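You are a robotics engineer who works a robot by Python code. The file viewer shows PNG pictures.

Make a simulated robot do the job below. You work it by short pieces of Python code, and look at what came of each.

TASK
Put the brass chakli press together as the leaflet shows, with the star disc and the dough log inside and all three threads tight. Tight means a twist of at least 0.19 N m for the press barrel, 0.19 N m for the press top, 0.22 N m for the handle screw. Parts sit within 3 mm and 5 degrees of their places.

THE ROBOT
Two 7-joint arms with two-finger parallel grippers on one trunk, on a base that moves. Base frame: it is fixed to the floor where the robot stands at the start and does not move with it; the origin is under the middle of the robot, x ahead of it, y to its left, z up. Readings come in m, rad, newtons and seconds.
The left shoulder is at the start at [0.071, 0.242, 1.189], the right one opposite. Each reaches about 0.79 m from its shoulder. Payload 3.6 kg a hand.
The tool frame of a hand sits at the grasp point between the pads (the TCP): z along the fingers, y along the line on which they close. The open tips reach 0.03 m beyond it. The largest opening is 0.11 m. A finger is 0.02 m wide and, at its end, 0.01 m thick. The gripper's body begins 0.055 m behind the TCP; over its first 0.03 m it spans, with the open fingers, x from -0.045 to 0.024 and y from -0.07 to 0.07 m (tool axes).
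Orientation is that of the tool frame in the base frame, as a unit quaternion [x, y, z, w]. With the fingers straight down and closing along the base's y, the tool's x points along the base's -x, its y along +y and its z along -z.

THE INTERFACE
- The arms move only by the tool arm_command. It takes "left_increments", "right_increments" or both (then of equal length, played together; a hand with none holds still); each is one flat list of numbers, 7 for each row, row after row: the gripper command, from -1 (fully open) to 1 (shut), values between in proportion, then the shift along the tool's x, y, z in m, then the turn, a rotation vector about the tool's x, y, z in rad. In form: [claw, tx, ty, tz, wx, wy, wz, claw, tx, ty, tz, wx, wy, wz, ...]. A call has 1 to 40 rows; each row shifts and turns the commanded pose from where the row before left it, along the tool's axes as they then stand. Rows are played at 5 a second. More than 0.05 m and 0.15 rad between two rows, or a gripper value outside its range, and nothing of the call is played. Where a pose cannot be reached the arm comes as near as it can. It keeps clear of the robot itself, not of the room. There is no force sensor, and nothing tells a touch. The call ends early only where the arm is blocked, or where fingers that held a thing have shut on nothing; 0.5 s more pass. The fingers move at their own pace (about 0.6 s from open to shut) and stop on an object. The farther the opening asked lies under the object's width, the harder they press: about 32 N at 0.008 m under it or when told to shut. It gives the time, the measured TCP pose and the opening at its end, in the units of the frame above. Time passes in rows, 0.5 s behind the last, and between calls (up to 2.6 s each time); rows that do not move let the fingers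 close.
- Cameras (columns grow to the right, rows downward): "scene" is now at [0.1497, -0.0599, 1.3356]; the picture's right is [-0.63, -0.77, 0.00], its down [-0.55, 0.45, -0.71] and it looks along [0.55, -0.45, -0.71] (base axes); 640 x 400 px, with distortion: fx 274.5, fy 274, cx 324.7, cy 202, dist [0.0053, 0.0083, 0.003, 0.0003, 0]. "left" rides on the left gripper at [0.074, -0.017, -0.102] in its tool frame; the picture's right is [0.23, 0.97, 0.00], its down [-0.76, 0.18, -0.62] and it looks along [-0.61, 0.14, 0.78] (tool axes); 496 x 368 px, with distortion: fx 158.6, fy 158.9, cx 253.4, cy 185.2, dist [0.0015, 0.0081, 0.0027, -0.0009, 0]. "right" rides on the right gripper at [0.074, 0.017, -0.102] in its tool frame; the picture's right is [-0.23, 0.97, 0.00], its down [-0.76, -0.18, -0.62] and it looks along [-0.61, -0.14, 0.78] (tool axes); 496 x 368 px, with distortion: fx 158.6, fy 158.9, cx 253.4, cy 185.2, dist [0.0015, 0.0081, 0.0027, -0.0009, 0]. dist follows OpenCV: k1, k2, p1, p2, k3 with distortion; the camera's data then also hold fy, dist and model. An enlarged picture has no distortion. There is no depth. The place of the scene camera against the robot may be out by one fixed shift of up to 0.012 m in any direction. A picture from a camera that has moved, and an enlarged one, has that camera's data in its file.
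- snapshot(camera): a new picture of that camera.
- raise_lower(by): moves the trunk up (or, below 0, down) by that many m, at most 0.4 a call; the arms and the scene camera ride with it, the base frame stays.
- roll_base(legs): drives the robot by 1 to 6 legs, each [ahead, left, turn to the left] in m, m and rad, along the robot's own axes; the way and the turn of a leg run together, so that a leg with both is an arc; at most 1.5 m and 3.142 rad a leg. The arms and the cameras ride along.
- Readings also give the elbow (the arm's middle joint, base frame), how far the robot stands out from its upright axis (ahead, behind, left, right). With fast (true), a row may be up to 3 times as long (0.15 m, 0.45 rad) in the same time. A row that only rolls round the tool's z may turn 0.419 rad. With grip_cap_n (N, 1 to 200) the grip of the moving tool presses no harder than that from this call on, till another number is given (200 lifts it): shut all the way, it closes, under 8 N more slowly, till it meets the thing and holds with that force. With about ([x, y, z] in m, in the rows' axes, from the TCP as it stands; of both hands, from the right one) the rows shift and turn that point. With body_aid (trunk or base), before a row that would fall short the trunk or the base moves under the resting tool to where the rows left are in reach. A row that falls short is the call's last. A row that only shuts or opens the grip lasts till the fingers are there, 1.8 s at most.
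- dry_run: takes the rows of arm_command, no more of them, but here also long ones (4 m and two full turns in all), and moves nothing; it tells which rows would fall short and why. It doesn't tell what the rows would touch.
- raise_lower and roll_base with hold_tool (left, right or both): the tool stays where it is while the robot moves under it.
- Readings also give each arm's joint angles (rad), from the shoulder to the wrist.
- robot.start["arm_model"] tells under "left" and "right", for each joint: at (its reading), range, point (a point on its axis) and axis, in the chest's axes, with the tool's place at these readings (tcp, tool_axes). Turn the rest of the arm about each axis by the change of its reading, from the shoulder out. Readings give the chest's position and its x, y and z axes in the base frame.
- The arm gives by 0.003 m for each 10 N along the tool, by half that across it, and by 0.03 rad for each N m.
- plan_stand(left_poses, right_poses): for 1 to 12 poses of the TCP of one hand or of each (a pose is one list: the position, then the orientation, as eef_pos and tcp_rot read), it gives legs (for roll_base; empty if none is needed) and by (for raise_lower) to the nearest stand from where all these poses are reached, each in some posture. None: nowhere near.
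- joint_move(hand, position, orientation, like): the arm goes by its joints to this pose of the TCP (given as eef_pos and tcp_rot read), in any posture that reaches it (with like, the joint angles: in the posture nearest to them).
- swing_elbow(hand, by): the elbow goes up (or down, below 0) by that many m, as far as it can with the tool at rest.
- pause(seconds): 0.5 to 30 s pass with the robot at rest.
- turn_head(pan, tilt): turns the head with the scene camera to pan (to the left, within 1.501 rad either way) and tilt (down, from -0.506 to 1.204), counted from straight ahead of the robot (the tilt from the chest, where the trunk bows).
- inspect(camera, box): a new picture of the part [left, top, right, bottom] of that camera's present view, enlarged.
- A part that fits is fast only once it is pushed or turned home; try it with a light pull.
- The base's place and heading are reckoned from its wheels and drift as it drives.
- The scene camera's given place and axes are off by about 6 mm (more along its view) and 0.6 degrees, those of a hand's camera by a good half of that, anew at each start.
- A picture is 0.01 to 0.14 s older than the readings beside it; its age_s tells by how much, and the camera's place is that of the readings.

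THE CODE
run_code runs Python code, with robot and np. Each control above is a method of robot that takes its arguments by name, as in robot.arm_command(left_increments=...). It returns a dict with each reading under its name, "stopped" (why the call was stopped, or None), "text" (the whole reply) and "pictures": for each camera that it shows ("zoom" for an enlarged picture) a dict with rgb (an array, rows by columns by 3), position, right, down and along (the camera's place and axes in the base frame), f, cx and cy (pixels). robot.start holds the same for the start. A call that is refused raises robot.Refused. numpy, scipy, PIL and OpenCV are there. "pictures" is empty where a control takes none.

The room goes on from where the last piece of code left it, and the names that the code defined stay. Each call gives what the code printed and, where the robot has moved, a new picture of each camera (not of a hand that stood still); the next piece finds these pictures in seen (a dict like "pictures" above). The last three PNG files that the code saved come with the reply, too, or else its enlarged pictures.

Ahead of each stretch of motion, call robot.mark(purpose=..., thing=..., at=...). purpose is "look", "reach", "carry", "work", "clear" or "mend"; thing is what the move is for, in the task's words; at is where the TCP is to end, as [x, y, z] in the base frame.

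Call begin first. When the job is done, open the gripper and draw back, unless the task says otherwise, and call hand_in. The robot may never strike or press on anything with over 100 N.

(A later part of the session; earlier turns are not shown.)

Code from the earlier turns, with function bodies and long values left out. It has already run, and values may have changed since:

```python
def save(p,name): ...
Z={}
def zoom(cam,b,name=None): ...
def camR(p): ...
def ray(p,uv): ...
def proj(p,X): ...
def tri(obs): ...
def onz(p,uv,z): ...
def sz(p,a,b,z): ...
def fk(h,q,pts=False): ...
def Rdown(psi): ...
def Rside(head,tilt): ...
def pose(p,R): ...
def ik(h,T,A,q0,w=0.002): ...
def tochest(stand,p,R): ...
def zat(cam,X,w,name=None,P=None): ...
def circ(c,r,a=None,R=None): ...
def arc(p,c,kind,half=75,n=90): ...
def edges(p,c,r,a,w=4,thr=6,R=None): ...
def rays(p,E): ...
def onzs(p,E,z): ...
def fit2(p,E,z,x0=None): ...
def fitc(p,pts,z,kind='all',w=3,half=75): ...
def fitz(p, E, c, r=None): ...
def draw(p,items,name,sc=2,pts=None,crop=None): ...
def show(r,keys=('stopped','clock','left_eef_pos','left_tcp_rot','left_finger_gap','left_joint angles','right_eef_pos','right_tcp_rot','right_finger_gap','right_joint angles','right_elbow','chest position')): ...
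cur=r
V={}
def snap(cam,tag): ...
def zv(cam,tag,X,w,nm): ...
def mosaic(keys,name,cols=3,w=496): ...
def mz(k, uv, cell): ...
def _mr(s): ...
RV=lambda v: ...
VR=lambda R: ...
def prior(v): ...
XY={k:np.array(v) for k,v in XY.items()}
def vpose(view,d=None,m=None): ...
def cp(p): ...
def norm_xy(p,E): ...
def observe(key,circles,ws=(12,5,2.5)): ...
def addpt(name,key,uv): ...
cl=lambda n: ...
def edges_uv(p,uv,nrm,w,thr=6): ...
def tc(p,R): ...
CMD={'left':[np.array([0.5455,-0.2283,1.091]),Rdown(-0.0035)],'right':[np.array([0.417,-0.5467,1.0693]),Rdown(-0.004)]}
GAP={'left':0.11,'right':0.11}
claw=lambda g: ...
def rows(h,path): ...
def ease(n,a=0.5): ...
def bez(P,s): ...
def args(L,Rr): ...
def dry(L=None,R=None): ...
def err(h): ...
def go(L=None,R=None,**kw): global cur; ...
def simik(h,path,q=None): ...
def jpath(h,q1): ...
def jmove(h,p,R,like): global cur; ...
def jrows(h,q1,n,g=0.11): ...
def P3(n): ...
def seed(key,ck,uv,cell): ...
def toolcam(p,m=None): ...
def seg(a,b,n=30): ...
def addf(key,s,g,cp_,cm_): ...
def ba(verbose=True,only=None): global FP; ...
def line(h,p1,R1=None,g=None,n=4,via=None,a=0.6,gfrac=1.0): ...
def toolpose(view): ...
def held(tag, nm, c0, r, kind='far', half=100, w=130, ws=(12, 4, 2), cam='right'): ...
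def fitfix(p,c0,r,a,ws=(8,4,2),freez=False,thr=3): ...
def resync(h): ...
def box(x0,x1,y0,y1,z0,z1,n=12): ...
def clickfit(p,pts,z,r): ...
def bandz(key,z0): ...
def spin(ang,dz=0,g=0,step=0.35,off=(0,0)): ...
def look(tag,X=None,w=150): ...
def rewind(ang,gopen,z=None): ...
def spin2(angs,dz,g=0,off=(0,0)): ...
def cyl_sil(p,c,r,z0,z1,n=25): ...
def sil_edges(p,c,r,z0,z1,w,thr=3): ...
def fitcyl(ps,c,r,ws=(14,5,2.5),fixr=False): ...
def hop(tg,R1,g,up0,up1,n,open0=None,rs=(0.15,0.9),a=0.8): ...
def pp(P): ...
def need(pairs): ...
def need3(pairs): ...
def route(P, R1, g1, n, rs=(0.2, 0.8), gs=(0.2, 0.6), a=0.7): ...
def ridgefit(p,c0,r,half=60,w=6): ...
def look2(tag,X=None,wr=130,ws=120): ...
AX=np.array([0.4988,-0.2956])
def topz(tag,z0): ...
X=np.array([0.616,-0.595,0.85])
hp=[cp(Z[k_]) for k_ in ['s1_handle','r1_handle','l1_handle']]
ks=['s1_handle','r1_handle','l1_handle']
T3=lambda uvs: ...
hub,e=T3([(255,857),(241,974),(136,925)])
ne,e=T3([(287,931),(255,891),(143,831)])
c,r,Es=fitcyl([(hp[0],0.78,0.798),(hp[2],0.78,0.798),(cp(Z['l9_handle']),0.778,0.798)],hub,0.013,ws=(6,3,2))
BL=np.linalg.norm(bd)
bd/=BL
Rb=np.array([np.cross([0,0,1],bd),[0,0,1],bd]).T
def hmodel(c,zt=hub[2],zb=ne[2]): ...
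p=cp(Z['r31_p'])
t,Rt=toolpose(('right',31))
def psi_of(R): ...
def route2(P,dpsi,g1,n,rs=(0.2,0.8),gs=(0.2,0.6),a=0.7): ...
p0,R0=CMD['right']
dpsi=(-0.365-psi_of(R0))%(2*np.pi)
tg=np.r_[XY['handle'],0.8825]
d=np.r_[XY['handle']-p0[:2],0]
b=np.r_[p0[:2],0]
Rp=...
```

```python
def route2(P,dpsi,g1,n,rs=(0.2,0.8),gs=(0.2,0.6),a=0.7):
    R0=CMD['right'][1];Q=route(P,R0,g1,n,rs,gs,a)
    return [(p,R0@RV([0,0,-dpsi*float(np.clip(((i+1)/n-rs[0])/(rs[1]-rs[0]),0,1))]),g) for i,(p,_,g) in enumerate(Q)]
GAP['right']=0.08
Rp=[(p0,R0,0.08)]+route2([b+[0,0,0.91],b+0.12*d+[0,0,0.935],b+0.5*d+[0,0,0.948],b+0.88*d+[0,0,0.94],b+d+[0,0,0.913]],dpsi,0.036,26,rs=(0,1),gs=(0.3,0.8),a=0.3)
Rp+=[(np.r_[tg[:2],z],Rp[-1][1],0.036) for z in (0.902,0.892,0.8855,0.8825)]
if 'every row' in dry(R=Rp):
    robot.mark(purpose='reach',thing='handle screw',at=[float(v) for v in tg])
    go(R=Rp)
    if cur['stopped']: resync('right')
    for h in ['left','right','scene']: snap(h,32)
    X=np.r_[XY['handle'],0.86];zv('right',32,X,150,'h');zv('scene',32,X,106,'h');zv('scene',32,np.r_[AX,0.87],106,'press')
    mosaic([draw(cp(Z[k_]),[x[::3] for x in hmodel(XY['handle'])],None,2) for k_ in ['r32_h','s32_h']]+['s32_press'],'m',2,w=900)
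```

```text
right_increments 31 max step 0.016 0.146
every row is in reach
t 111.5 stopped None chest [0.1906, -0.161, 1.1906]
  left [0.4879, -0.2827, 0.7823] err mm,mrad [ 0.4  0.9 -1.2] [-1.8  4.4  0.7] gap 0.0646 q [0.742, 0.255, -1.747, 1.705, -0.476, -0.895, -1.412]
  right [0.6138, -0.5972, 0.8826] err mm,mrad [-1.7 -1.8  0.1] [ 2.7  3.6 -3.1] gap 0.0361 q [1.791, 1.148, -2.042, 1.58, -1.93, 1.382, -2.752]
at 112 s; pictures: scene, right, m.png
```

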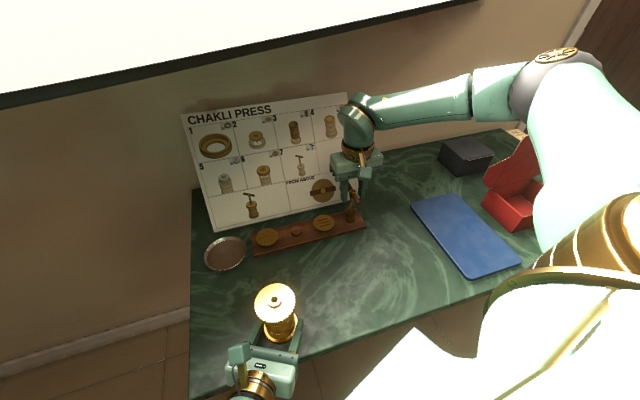

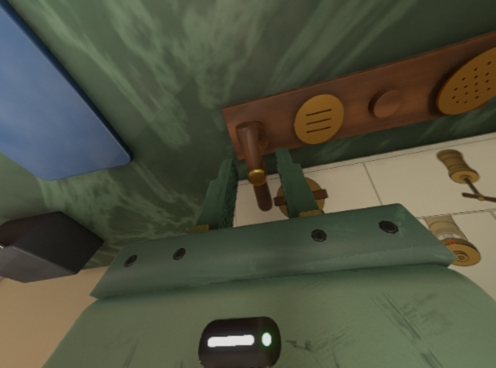

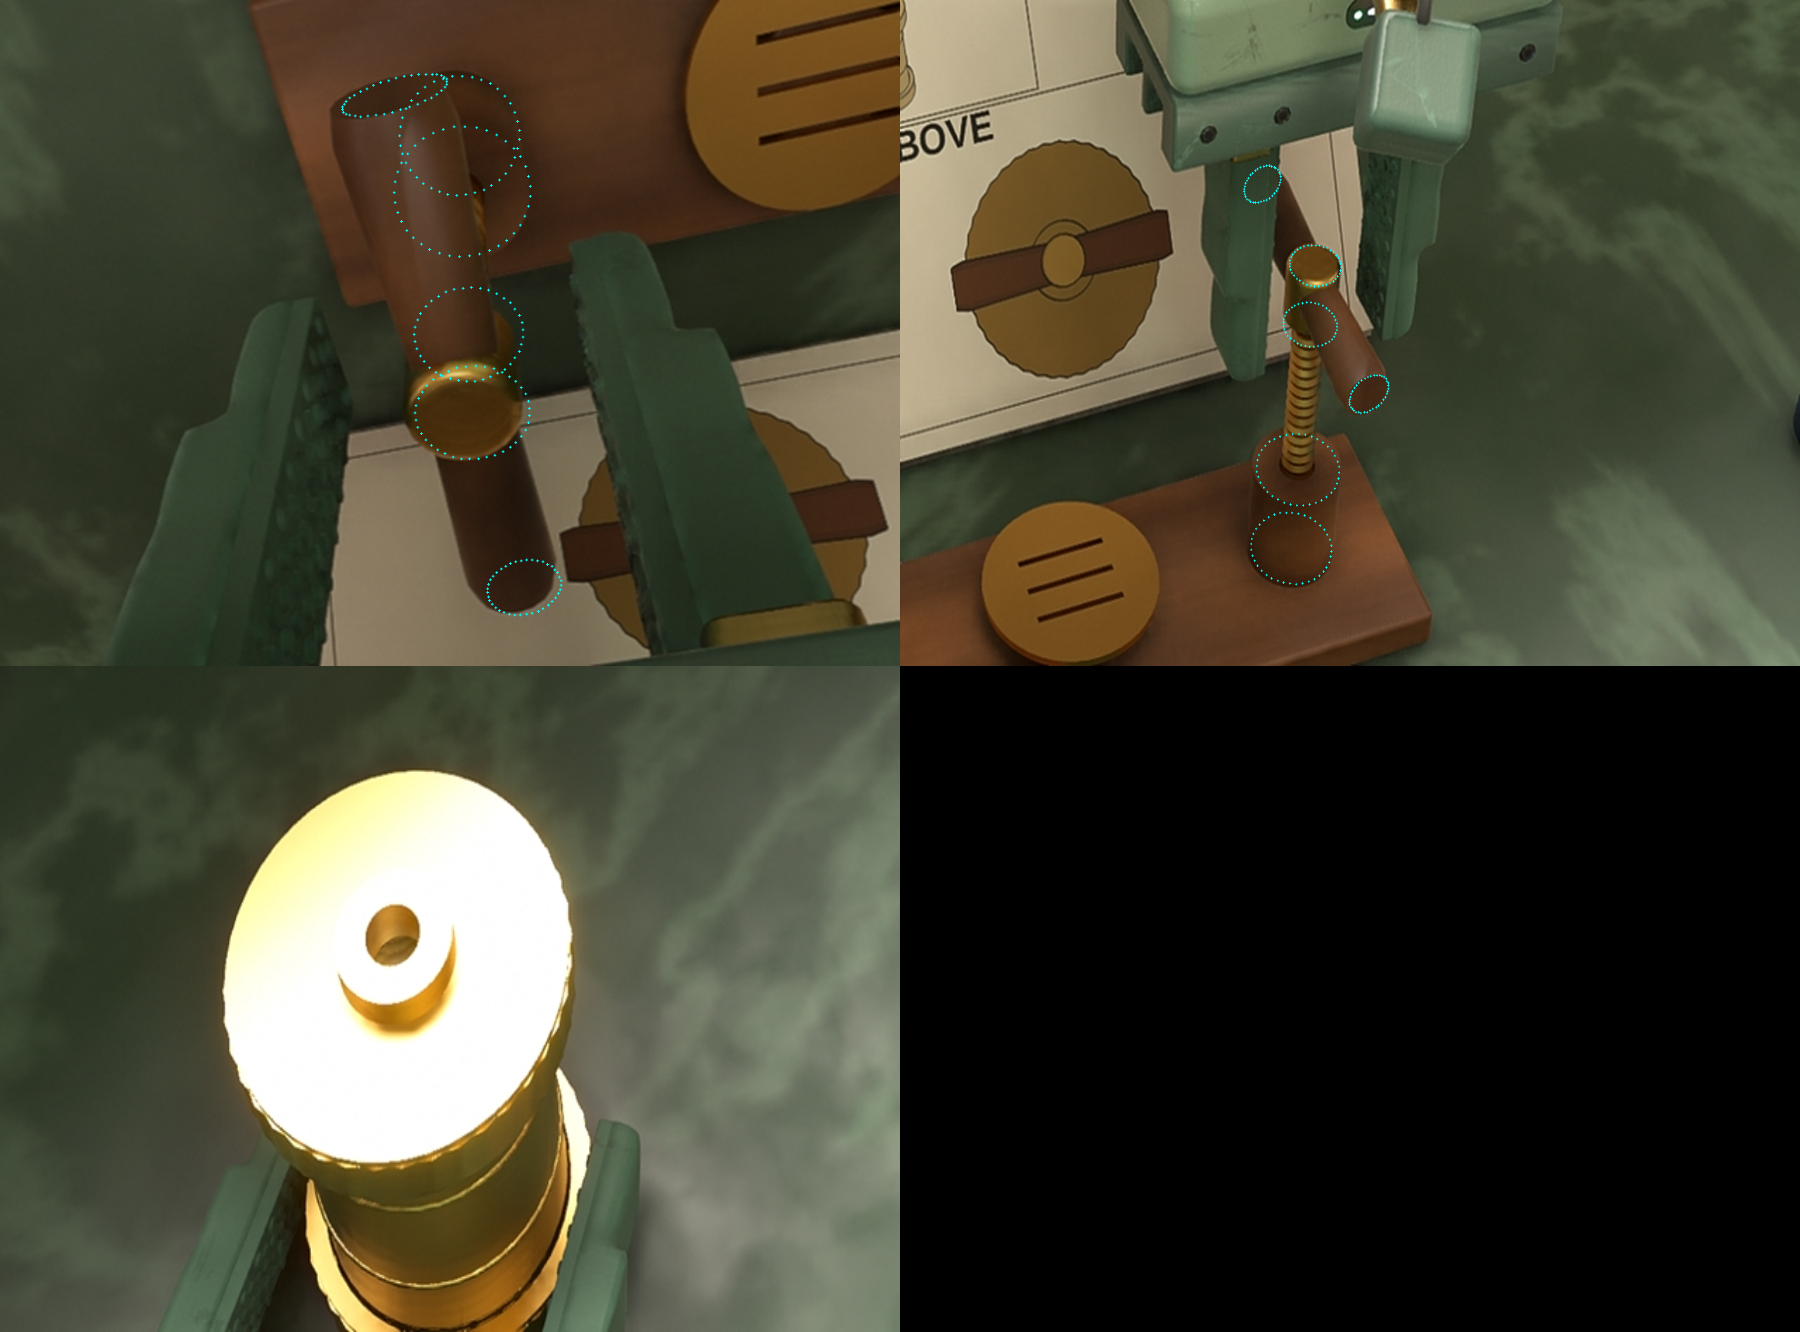

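```python
t,Rt=toolpose(('right',32));p=cp(Z['r32_h']);c=onz(p,(463*496/900,416*369/666),hub[2]);off=Rt.T@(c-t);print(t,off*1e3)
q=dict(Z['s32_press']);q['view']=('scene',17);q=cp(q);HOLE,E=fitfix(q,np.r_[AX,0.8793],0.0055,arc(q,t,'all'))
p0,R0=CMD['right'];p1=p0+R0@np.r_[off[:2]*0.6,0]
go(R=[(p1,R0,0.024),(p1,R0,0)],grip_cap_n=200)
if not cur['stopped'] and 0.011<cur['right_finger_gap']<0.018:
    p0=CMD['right'][0];tg=np.r_[AX,0.8793+0.006+0.1125];d=np.r_[AX-p0[:2],0];b=np.r_[p0[:2],0]
    up=[(p0+[0,0,dz],R0,0) for dz in (0.004,0.012,0.023,0.036,0.05)]
    CMD['right'][0]=up[-1][0]
    Rp=up+route2([b+0.04*d+[0,0,0.97],b+0.25*d+[0,0,1.005],b+0.65*d+[0,0,1.018],b+0.95*d+[0,0,1.009],tg],1.38,0,14,rs=(0.1,0.95),a=0.5)
    CMD['right'][0]=p0;pp(Rp)
    if 'every row' in dry(R=Rp):
        robot.mark(purpose='carry',thing='handle screw',at=[float(v) for v in tg])
        go(R=Rp)
        if cur['stopped']: resync('right')
        t=look2(33,np.r_[AX,0.895],82,106)
```

```text
[ 0.615  -0.5973  0.8815] [0.0439 0.7233 5.816 ]
  fit mm [ 499.08 -295.48  879.3 ] e 0.017 180
t 112.9 stopped None chest [0.1906, -0.161, 1.1906]
  left [0.4879, -0.2827, 0.7822] err mm,mrad [ 0.4  0.9 -1.3] [-1.8  4.4  0.7] gap 0.0646 q [0.742, 0.255, -1.747, 1.705, -0.476, -0.895, -1.412]
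  right [0.6136, -0.5969, 0.8821] err mm,mrad [-2.  -1.9 -0.4] [ 0.   0.  -3.1] gap 0.0148 q [1.789, 1.148, -2.042, 1.585, -1.936, 1.379, -2.745]
[[ 0.6156 -0.595   0.8865  0.    ]
 [ 0.6156 -0.595   0.8945  0.    ]
 [ 0.6156 -0.595   0.9055  0.    ]
 [ 0.6156 -0.595   0.9185  0.    ]
 [ 0.6156 -0.595   0.9325  0.    ]
 [ 0.6144 -0.5918  0.9493  0.    ]
 [ 0.6116 -0.5846  0.9674  0.    ]
 [ 0.6062 -0.5707  0.9825  0.    ]
 [ 0.5968 -0.5466  0.9964  0.    ]
 [ 0.5859 -0.5188  1.0053  0.    ]
 [ 0.5749 -0.4907  1.0103  0.    ]
 [ 0.5633 -0.4608  1.0144  0.    ]
 [ 0.5514 -0.4305  1.017   0.    ]
 [ 0.54   -0.4011  1.018   0.    ]
 [ 0.5289 -0.3728  1.0172  0.    ]
 [ 0.5187 -0.3466  1.015   0.    ]
 [ 0.51   -0.3244  1.0118  0.    ]
 [ 0.5034 -0.3073  1.0077  0.    ]
 [ 0.4988 -0.2956  0.9978  0.    ]]
right_increments 19 max step 0.033 0.116
every row is in reach
t 117.2 stopped None chest [0.19, -0.162, 1.1909]
  left [0.4879, -0.2827, 0.7822] err mm,mrad [ 0.4  0.9 -1.3] [-2.9  4.9  2.2] gap 0.0646 q [0.738, 0.253, -1.747, 1.698, -0.485, -0.89, -1.407]
  right [0.4975, -0.2953, 0.9968] err mm,mrad [-1.3  0.3 -1. ] [-1.2  6.2  1.7] gap 0.0148 q [2.384, 0.478, -2.302, 2.264, -1.581, 1.101, -2.991]
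tool [ 497.3302 -295.8281  996.3541] yaw lag mrad 2.047890846535098
at 117 s; pictures: scene, right, m.png
```

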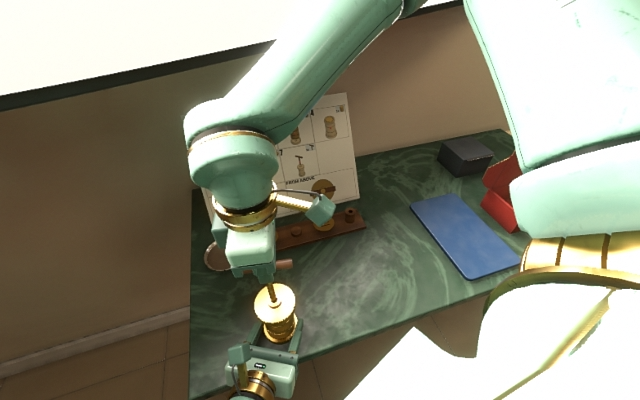

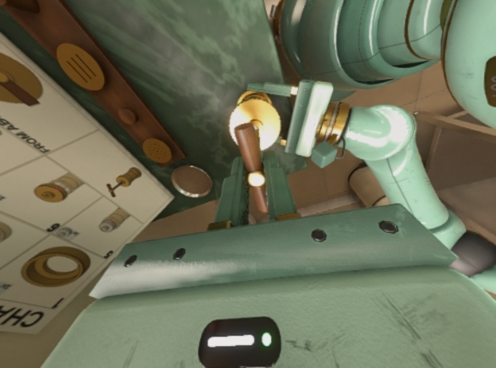

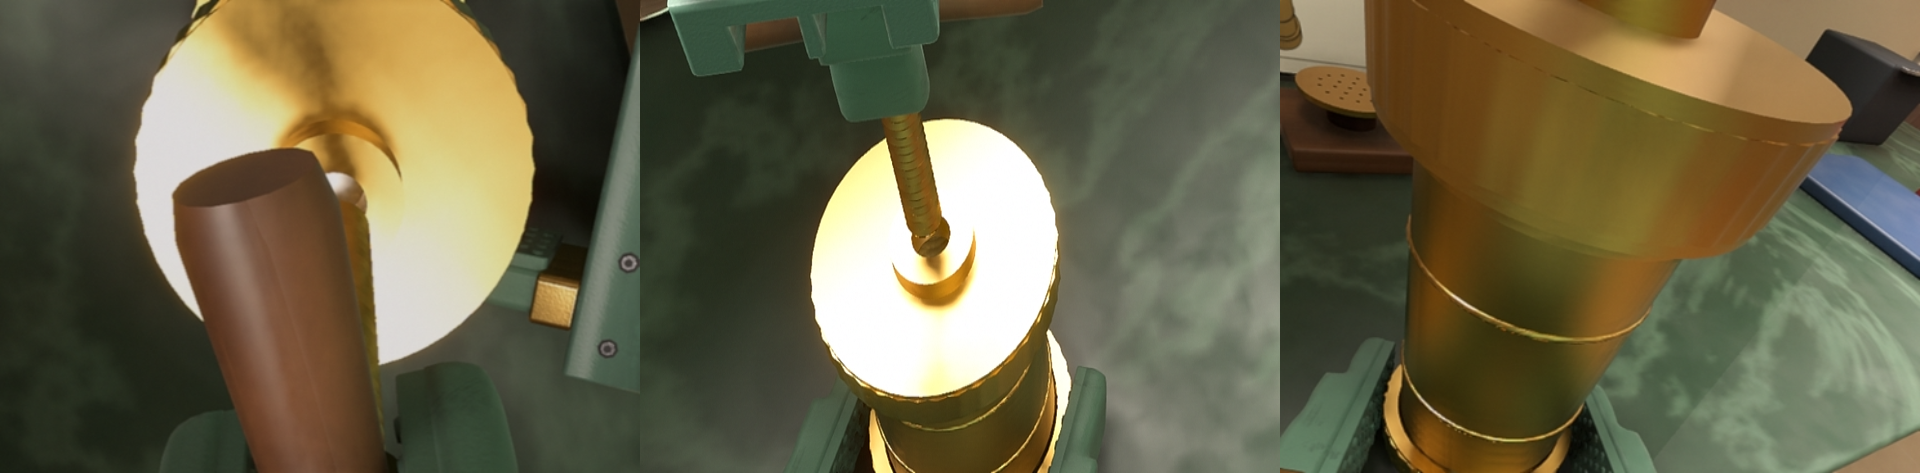

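```python
def shaft(tag,zs=(0.892,0.925),RS=0.0047):
    t,Rt=toolpose(('right',tag));out=[];ims=[]
    q=dict(Z[f's{tag}_p']);q['view']=('scene',17);q=cp(q);p=cp(Z[f'r{tag}_p'])
    hs,E0=fitfix(q,HOLE,0.0055,arc(q,t,'near',80),ws=(4,2));fs,_=fitfix(q,HOLE-[0,0,.008],0.035,arc(q,t,'far',70),ws=(4,2))
    c=t+Rt@[0,0,0.1]
    E=sil_edges(q,c,RS,zs[0],zs[1],7,10);D=rays(q,E)[:,:2];D/=np.linalg.norm(D,axis=1)[:,None];v=hs[:2]-q['position'][:2];l=D[:,0]*v[1]-D[:,1]*v[0]
    a_,b_=np.median(l[l>0]),np.median(l[l<0]);r=(a_-b_)/2;d=v/np.linalg.norm(v);out.append((np.array([-d[1],d[0]]),(a_+b_)/2));print('scene: radius',r*1e3,'need lateral',out[-1][0],out[-1][1]*1e3)
    u=proj(q,HOLE)[0].astype(int);ims.append(draw(q,[],None,5,np.r_[E,E0],crop=[u[0]-85,u[1]-90,u[0]+85,u[1]+36]))
    a0=np.arctan2(*(p['position']-HOLE)[[1,0]])
    fr,E1=fitfix(p,HOLE-[0,0,.008],0.0352,a0+np.radians(np.r_[np.linspace(60,130,40),np.linspace(-130,-60,40)]),ws=(10,4,2))
    E=sil_edges(p,c,r,zs[0],zs[1],6,10);E=E[E[:,0]>proj(p,fr)[0][0]];D=rays(p,E)[:,:2];D/=np.linalg.norm(D,axis=1)[:,None];v=fr[:2]-p['position'][:2];l=np.median(D[:,0]*v[1]-D[:,1]*v[0])
    d=v/np.linalg.norm(v);out.append((np.array([-d[1],d[0]]),l-np.sign(l)*(r+0.0001)));print('right: need lateral',out[-1][0],out[-1][1]*1e3,'tool axis says',(fr-c)[:2]*1e3)
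    ims.append(draw(p,[circ(fr+[0,0,.008],0.0055)[::4]],None,2,np.r_[E,E1]));mosaic(ims,'m',2,w=900)
    x=np.linalg.solve([o[0] for o in out],[o[1] for o in out]);print('need',x*1e3);return x
sh=shaft(33)
```

```text
fit mm [ 498.87 -295.08  879.3 ] e 0.018 90
  fit mm [ 498.92 -295.13  871.3 ] e 0.028 86
numpy/_core/fromnumeric.py:3860: RuntimeWarning: Mean of empty slice.
  return _methods._mean(a, axis=axis, dtype=dtype,
numpy/_core/_methods.py:144: RuntimeWarning: invalid value encountered in scalar divide
  ret = ret.dtype.type(ret / rcount)
scene: radius nan need lateral [0.3151 0.9491] nan
  fit mm [ 496.92 -296.44  871.3 ] e 0.101 80
right: need lateral [-0.7312  0.6822] nan tool axis says [ 0.0882 -0.4698]
need [nan nan]
at 117 s; pictures: m.png
```

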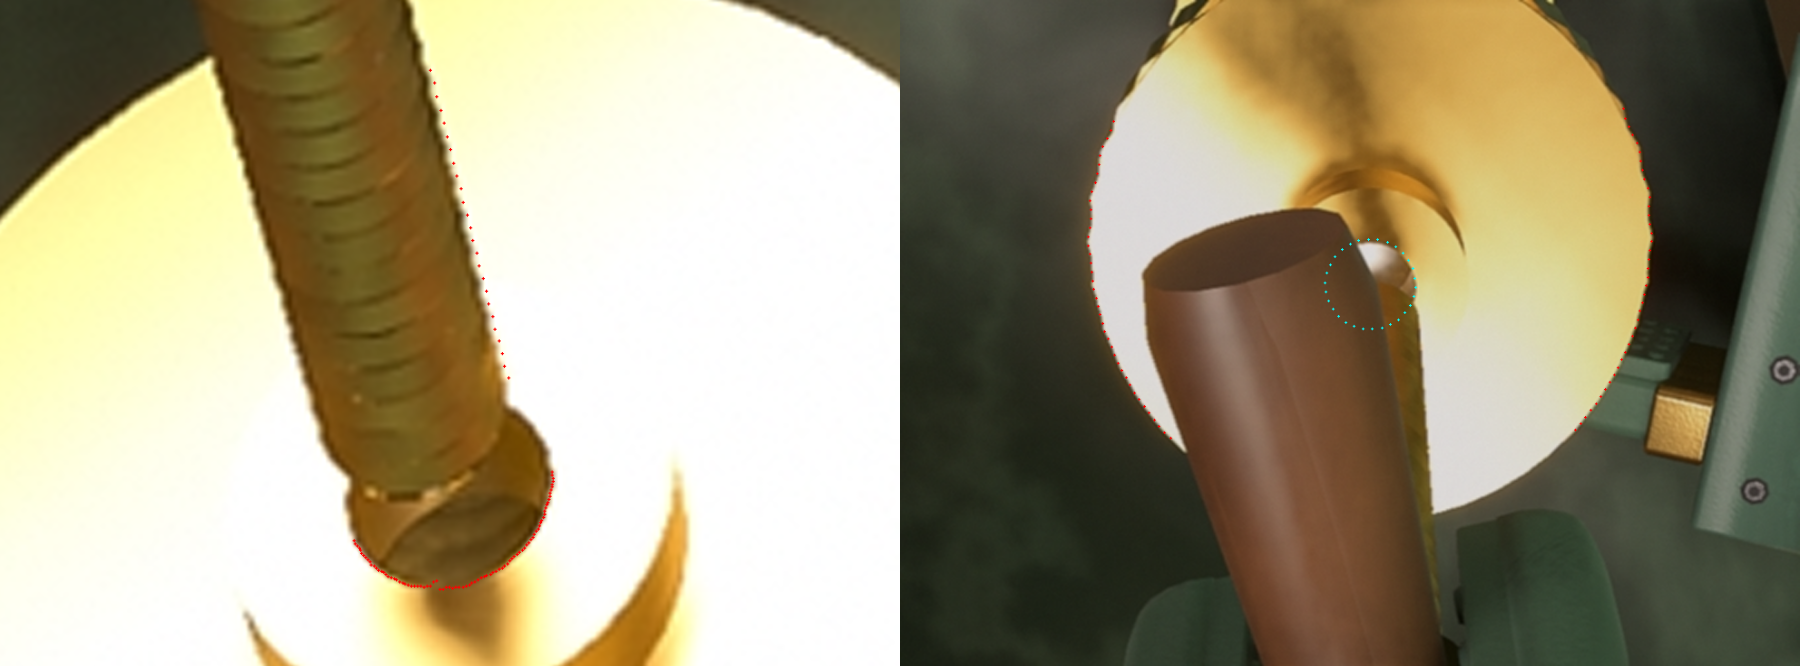

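```python
def shaft(tag,zs=(0.891,0.915),RS=0.0047):
    t,Rt=toolpose(('right',tag));out=[];ims=[]
    q=dict(Z[f's{tag}_p']);q['view']=('scene',17);q=cp(q);p=cp(Z[f'r{tag}_p'])
    hs,E0=fitfix(q,HOLE,0.0055,arc(q,t,'near',80),ws=(4,2))
    E=sil_edges(q,hs,RS,zs[0],zs[1],6,20);D=rays(q,E)[:,:2];D/=np.linalg.norm(D,axis=1)[:,None];v=hs[:2]-q['position'][:2];l=D[:,0]*v[1]-D[:,1]*v[0]
    a_,b_=np.median(l[l>0]),np.median(l[l<0]);r=(a_-b_)/2;d=v/np.linalg.norm(v);out.append((np.array([-d[1],d[0]]),(a_+b_)/2));print('scene: radius',r*1e3,'need lateral',out[-1][0],out[-1][1]*1e3,(l[::4]*1e3).round(2))
    u=proj(q,HOLE)[0].astype(int);ims.append(draw(q,[],None,5,np.r_[E,E0],crop=[u[0]-85,u[1]-90,u[0]+85,u[1]+36]))
    a0=np.arctan2(*(p['position']-HOLE)[[1,0]])
    fr,E1=fitfix(p,HOLE-[0,0,.008],0.0352,a0+np.radians(np.r_[np.linspace(60,130,40),np.linspace(-130,-60,40)]),ws=(12,4,2))
    E=sil_edges(p,fr,r,zs[0],zs[1],6,20);E=E[E[:,0]>proj(p,fr)[0][0]];D=rays(p,E)[:,:2];D/=np.linalg.norm(D,axis=1)[:,None];v=fr[:2]-p['position'][:2];ll=D[:,0]*v[1]-D[:,1]*v[0];l=np.median(ll)
    d=v/np.linalg.norm(v);out.append((np.array([-d[1],d[0]]),l-np.sign(l)*(r+0.0001)));print('right: need lateral',out[-1][0],out[-1][1]*1e3,(ll[::4]*1e3).round(2))
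    ims.append(draw(p,[circ(fr+[0,0,.008],0.0055)[::4]],None,2,np.r_[E,E1]));mosaic(ims,'m',2,w=900)
    x=np.linalg.solve([o[0] for o in out],[o[1] for o in out]);print('need',x*1e3);return x
sh=shaft(33)
q=dict(Z['s33_p']);q['view']=('scene',17);q=cp(q);u=proj(q,HOLE)[0].astype(int);f_=lambda x,y:(u[0]-85+x*170/900,u[1]-90+y*126/666)
print('tip z',fitz(q,[f_(352,482),f_(405,501),f_(470,475)],np.r_[0.49887-sh[0],-0.29508-sh[1],0.886],0.0042))
```

```text
fit mm [ 498.87 -295.08  879.3 ] e 0.018 90
scene: radius 4.9309517191116345 need lateral [0.3151 0.9491] -0.6735207198093479 [-5.57 -5.6  -5.62 -5.62 -5.64 -5.61 -5.61  4.19  4.21  4.19  4.24  4.25  4.34]
  fit mm [ 496.92 -296.44  871.3 ] e 0.101 80
right: need lateral [-0.7312  0.6822] -0.412494639092857 [-5.47 -5.47 -5.46 -5.48 -5.41 -5.37 -5.38]
need [-0.0748 -0.6848]
tip z [0.8872]
at 117 s; pictures: m.png
```

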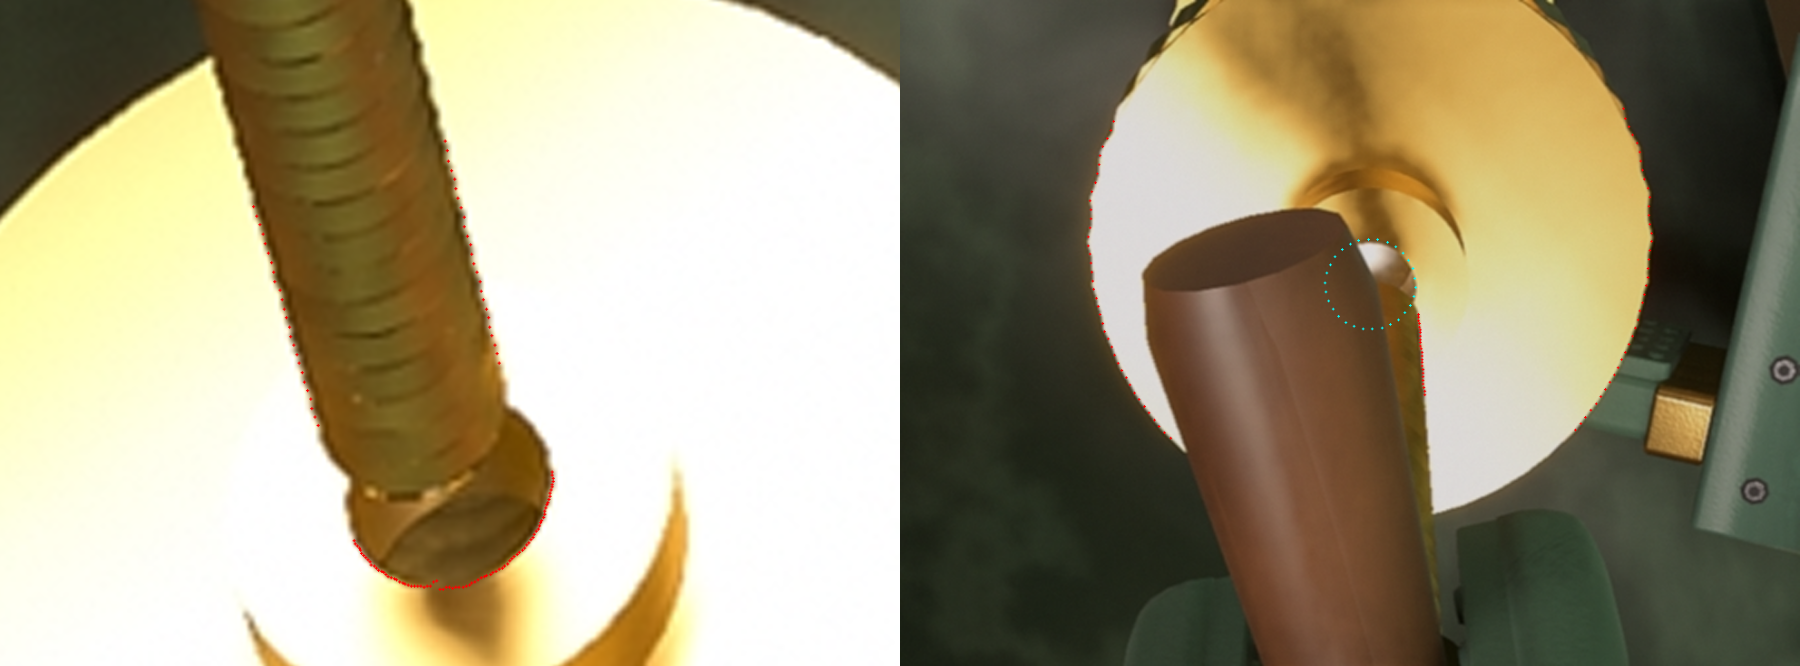

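```python
p0,R0=CMD['right'];tg=p0+[-0.0003,-0.0005,-0.006]
robot.mark(purpose='carry',thing='handle screw',at=[float(v) for v in tg-[0,0,0.006]])
go(R=line('right',tg,n=2))
t=look2(34,np.r_[AX,0.895],82,106);sh=shaft(34,(0.887,0.912))
```

```text
t 118.1 stopped None chest [0.1901, -0.162, 1.191]
  left [0.4879, -0.2827, 0.7822] err mm,mrad [ 0.4  0.9 -1.3] [-1.8  4.4  0.7] gap 0.0646 q [0.738, 0.253, -1.747, 1.698, -0.483, -0.892, -1.407]
  right [0.4982, -0.2958, 0.9913] err mm,mrad [-0.3  0.3 -0.5] [-1.9  3.5 -0. ] gap 0.0148 q [2.372, 0.476, -2.313, 2.265, -1.599, 1.089, -2.974]
tool [ 498.5247 -296.0455  991.1674] yaw lag mrad -0.7589379248877931
  fit mm [ 498.88 -295.27  879.3 ] e 0.037 90
scene: radius 4.914810258976596 need lateral [0.3158 0.9488] 0.28595130844950856 [-4.64 -4.66 -4.63 -4.58 -4.6  -4.63 -4.65  5.18  5.22  5.24  5.22  5.2   5.21]
  fit mm [ 499.07 -295.55  871.3 ] e 0.074 80
right: need lateral [-0.729   0.6845] -0.3522245081029841 [-5.45 -5.46 -5.4  -5.36 -5.36 -5.28 -5.28]
need [0.5837 0.1071]
at 118 s; pictures: scene, right, m.png
```

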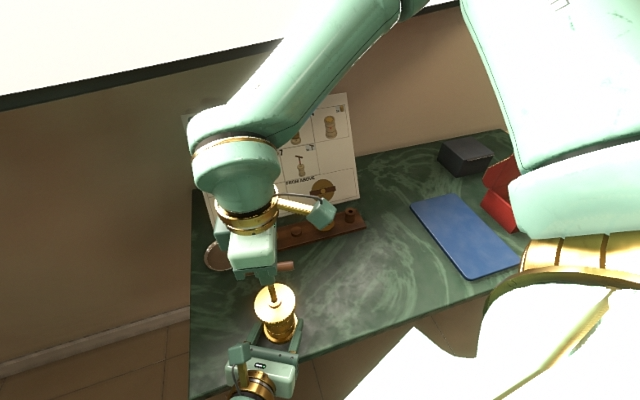

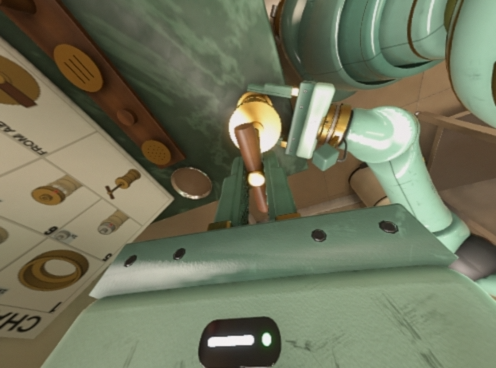

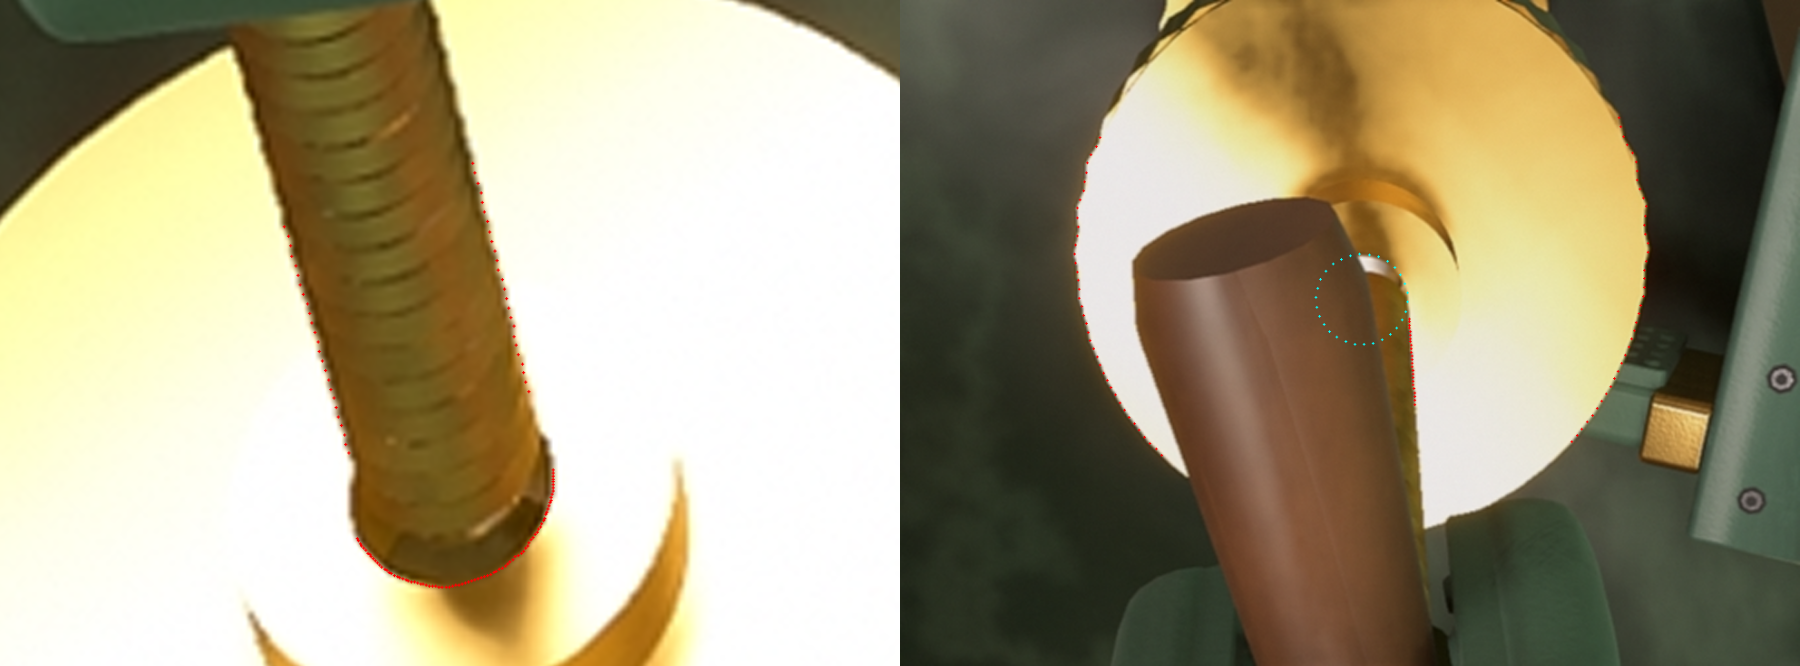

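```python
p0,R0=CMD['right'];s3=np.array([0.0005,0.0001,0])
go(R=[(p0+s3-[0,0,dz],R0,0) for dz in (0.001,0.0028,0.0047,0.0065)])
if cur['stopped']: resync('right')
t=look2(35,np.r_[AX,0.895],82,106)
```

```text
t 119.1 stopped None chest [0.1898, -0.162, 1.1911]
  left [0.4879, -0.2827, 0.7822] err mm,mrad [ 0.4  0.9 -1.3] [-1.8  4.4  0.7] gap 0.0646 q [0.738, 0.253, -1.747, 1.696, -0.489, -0.888, -1.403]
  right [0.4999, -0.2959, 0.9896] err mm,mrad [0.9 0.1 4.3] [-4.7  4.3 -0. ] gap 0.0148 q [2.363, 0.469, -2.314, 2.262, -1.607, 1.086, -2.967]
tool [ 499.3328 -295.9115  988.187 ] yaw lag mrad -0.26644716516207817
at 119 s; pictures: scene, right, m.png
```

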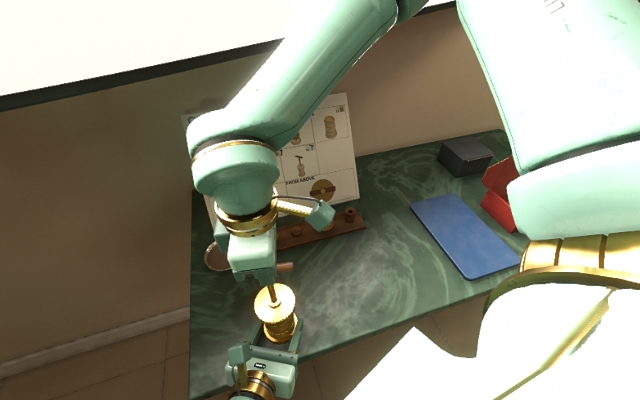

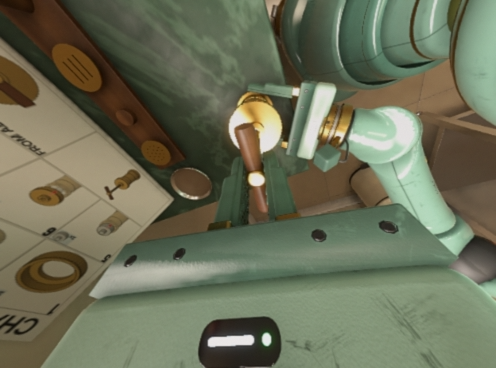

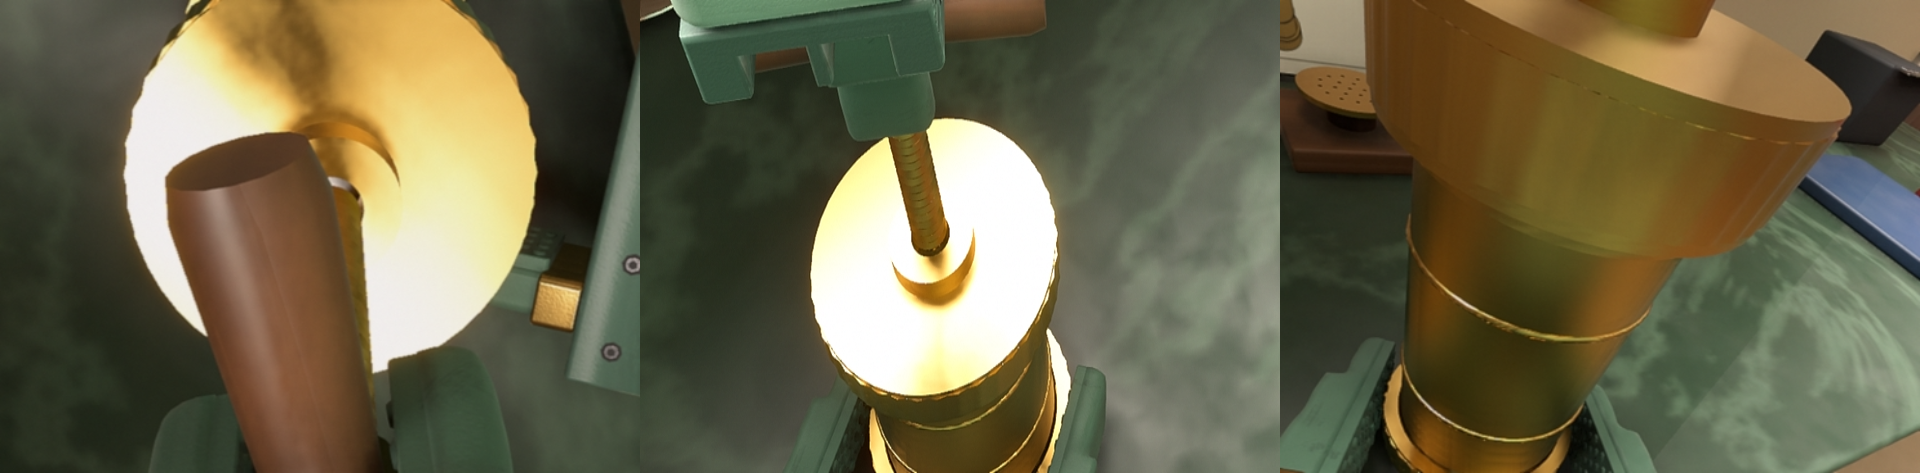

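```python
sh=shaft(35,(0.886,0.91))
if np.linalg.norm(sh)<0.0005:
    robot.mark(purpose='work',thing='handle screw',at=[float(AX[0]),float(AX[1]),0.974])
    Rp=spin2([0.15,0.3]+[0.385]*7,-0.0006)
    if 'every row' in dry(R=Rp):
        go(R=Rp)
        if cur['stopped']: resync('right')
        t=look2(36,np.r_[AX,0.895],82,106)
```

```text
fit mm [ 499.15 -295.15  879.3 ] e 0.018 90
scene: radius 4.907981111067605 need lateral [0.315  0.9491] -0.037420635382409695 [-4.98 -4.9  -4.89 -4.93 -4.95 -4.94 -4.98  4.87  4.86  4.89  4.87  4.83  4.88]
  fit mm [ 499.27 -295.76  871.3 ] e 0.072 80
right: need lateral [-0.73    0.6835] 0.15047829758960563 [-5.05 -4.91 -4.88 -4.84 -4.85 -4.84 -4.79]
need [-0.1854  0.0221]
right_increments 9 max step 0.0 0.385
every row is in reach
t 121.3 stopped None chest [0.1902, -0.1618, 1.1904]
  left [0.4879, -0.2827, 0.7822] err mm,mrad [ 0.4  0.9 -1.3] [-3.5  3.4  2.6] gap 0.0646 q [0.74, 0.253, -1.747, 1.7, -0.482, -0.892, -1.408]
  right [0.4987, -0.2955, 0.9862] err mm,mrad [-0.3  0.5  1.5] [1.7 1.  3.4] gap 0.0148 q [2.213, 0.572, -2.15, 2.265, -1.77, 1.286, 0.154]
tool [ 499.203  -296.2836  985.7246] yaw lag mrad 4.588718792329288
at 121 s; pictures: scene, right, m.png
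```

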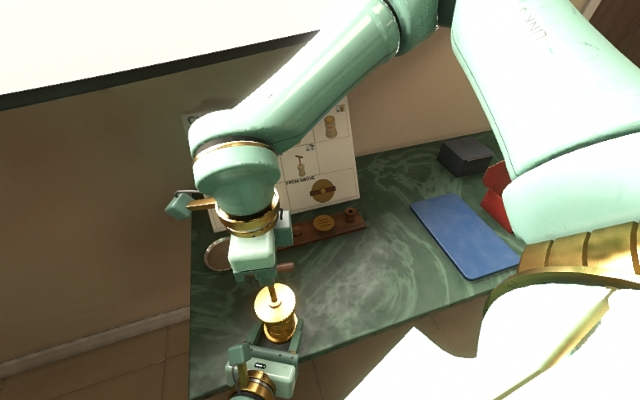

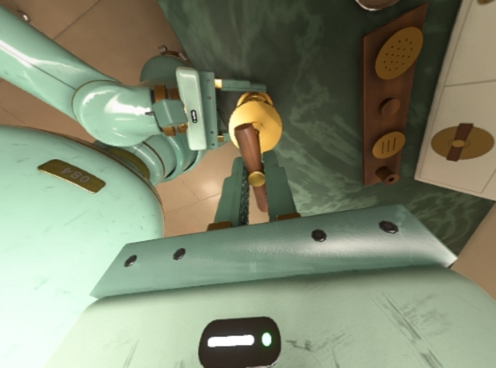

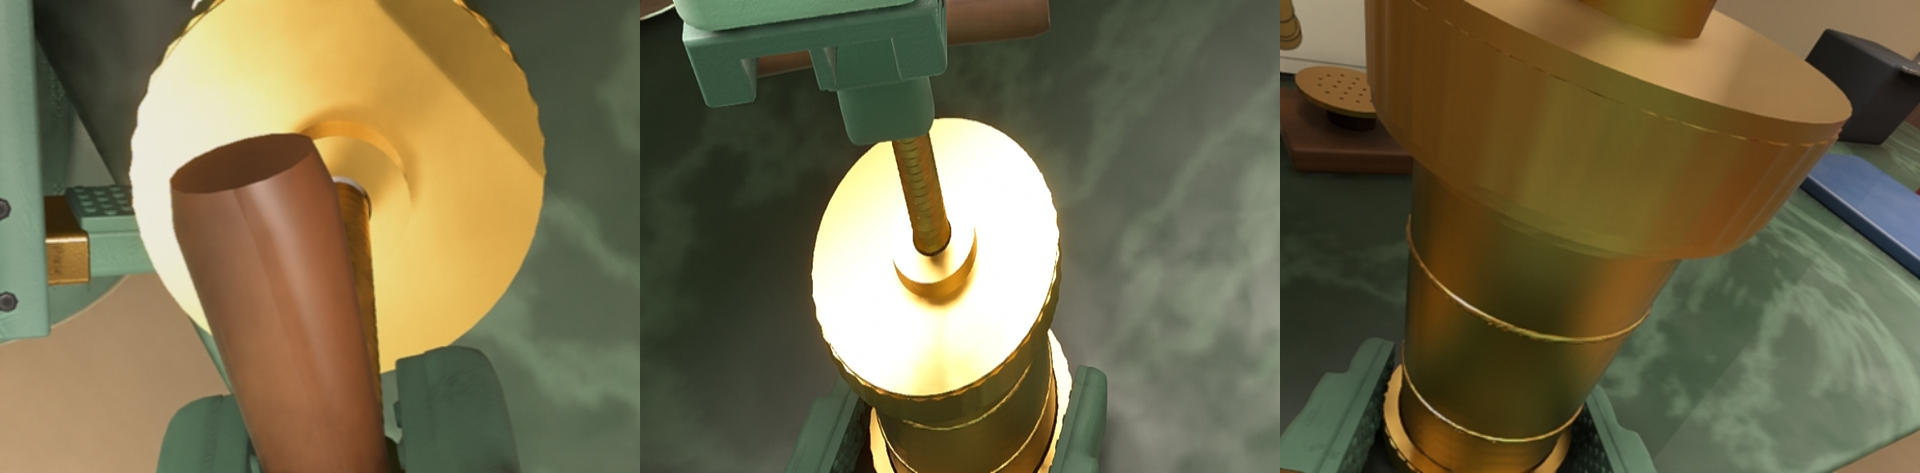

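```python
Rp=spin2([0.25]+[0.385]*7+[0.19],-0.0017)
if 'every row' in dry(R=Rp):
    go(R=Rp)
    if cur['stopped']: resync('right')
    t=look2(37,np.r_[AX,0.895],82,106)
def facez(tag):
    # distance from the tool down to the top's face, by its apparent size
    p=toolcam(Z[f'r{tag}_p']);t,Rt=toolpose(('right',tag));c=Rt.T@(HOLE-[0,0,.008]-t);a0=np.arctan2(*(p['position']-c)[[1,0]])
    an=a0+np.radians(np.r_[np.linspace(95,150,40),np.linspace(-150,-95,40)]);c,E=fitfix(p,c,0.035,an,ws=(12,4));c,E=fitfix(p,c,0.035,a0+np.radians(np.linspace(-150,150,200)),ws=(2,1.5),freez=True);return c
for tag in (35,36,37): facez(tag)
```

```text
right_increments 9 max step 0.0 0.385
every row is in reach
t 123.7 stopped None chest [0.1897, -0.162, 1.191]
  left [0.488, -0.2826, 0.7823] err mm,mrad [ 0.5  1.  -1.2] [-2.3  4.6 -1.9] gap 0.0646 q [0.74, 0.253, -1.747, 1.698, -0.483, -0.89, -1.407]
  right [0.4977, -0.2953, 0.9854] err mm,mrad [-1.3  0.7  2.4] [-1.7 -1.  -1.5] gap 0.0148 q [1.585, 0.7, -1.48, 2.265, -2.314, 2.014, 3.011]
tool [ 497.8931 -295.5962  984.8543] yaw lag mrad -1.4507076325920636
  fit mm [ -1.16  -0.11 116.88] e 0.03 76
  fit mm [ -0.86  -0.05 116.36] e 0.055 153
  fit mm [  0.24   0.14 114.43] e 0.051 75
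  fit mm [  0.41   0.16 114.23] e 0.073 151
  fit mm [ -0.75   0.01 113.55] e 0.034 74
  fit mm [ -0.5    0.05 113.14] e 0.051 149
at 124 s; pictures: scene, right, m.png
```

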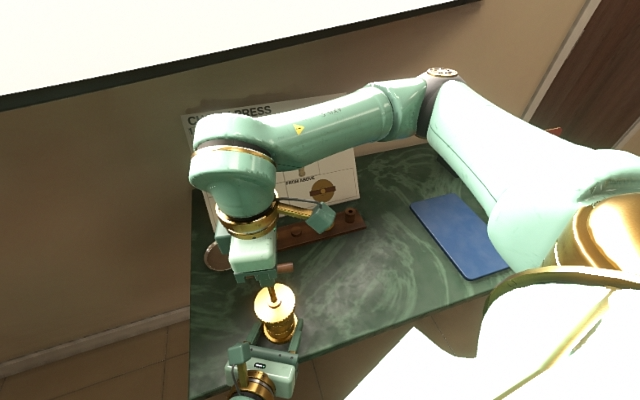

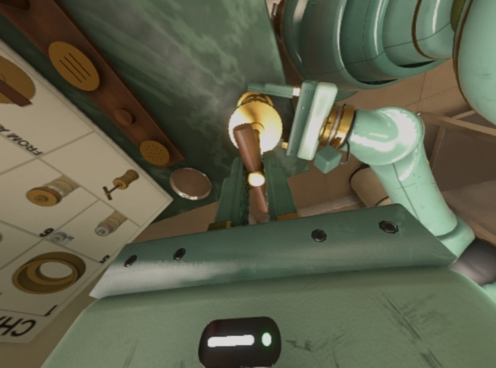

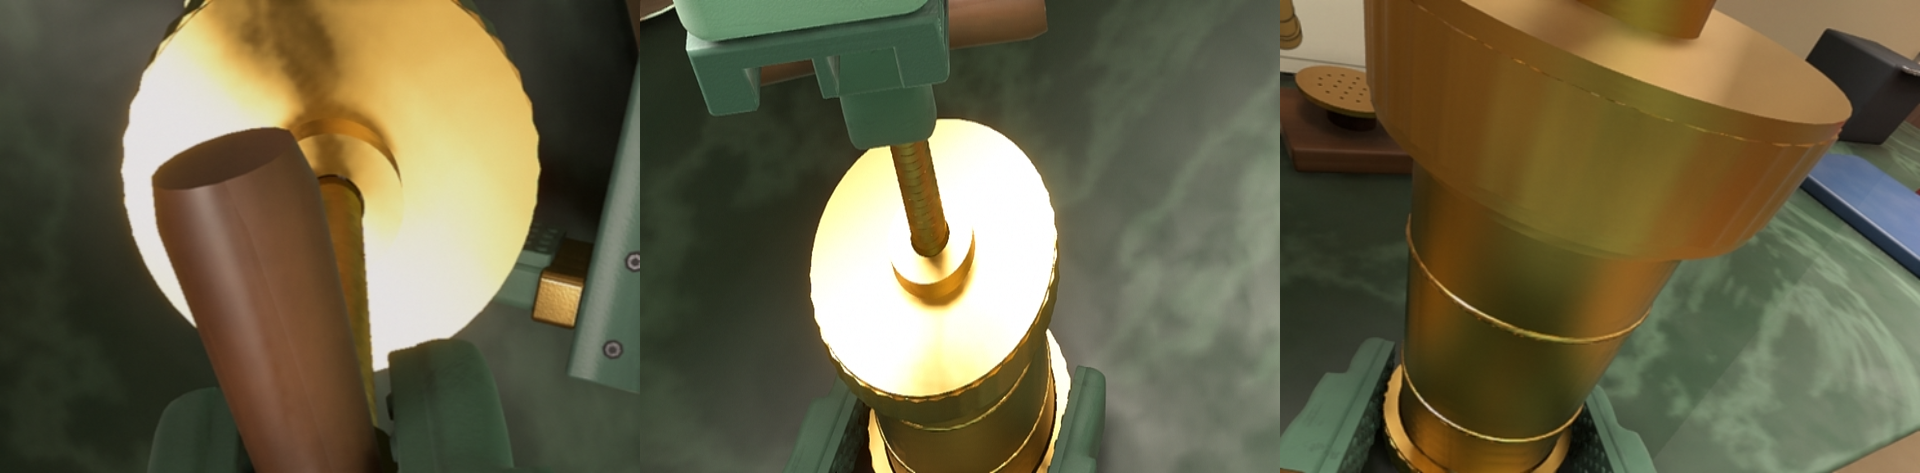

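```python
p0,R0=CMD['right']
go(R=[(p0+[0,0,0.002],R0,0),(p0+[0,0,0.0038],R0,0)])
if cur['stopped']: resync('right')
t=look2(38,np.r_[AX,0.895],82,106);facez(38)
def barang(tag):
    F=toolcam(V[('right',tag)]['full']);p=zat('right',[0,0,0.012],150,None,F);p['view']=('right',tag);p=toolcam(p);Z[f'r{tag}_bar']=p
    im=p['rgb'].astype(float);return p
save(barang(38),'g.png')
```

```text
t 124.1 stopped None chest [0.1902, -0.1619, 1.1908]
  left [0.488, -0.2826, 0.7823] err mm,mrad [ 0.5  1.  -1.2] [-2.3  4.6 -1.9] gap 0.0646 q [0.74, 0.253, -1.747, 1.7, -0.482, -0.892, -1.408]
  right [0.4979, -0.2955, 0.9855] err mm,mrad [-1.1  0.5 -1.3] [-1.7 -1.  -1.5] gap 0.0148 q [1.583, 0.702, -1.478, 2.265, -2.313, 2.014, 3.011]
tool [ 498.0647 -295.8384  984.9199] yaw lag mrad -1.7884110978713041
  fit mm [ -0.77  -0.01 113.62] e 0.033 75
  fit mm [ -0.49   0.03 113.14] e 0.053 148
at 124 s; pictures: scene, m.png, g.png
```

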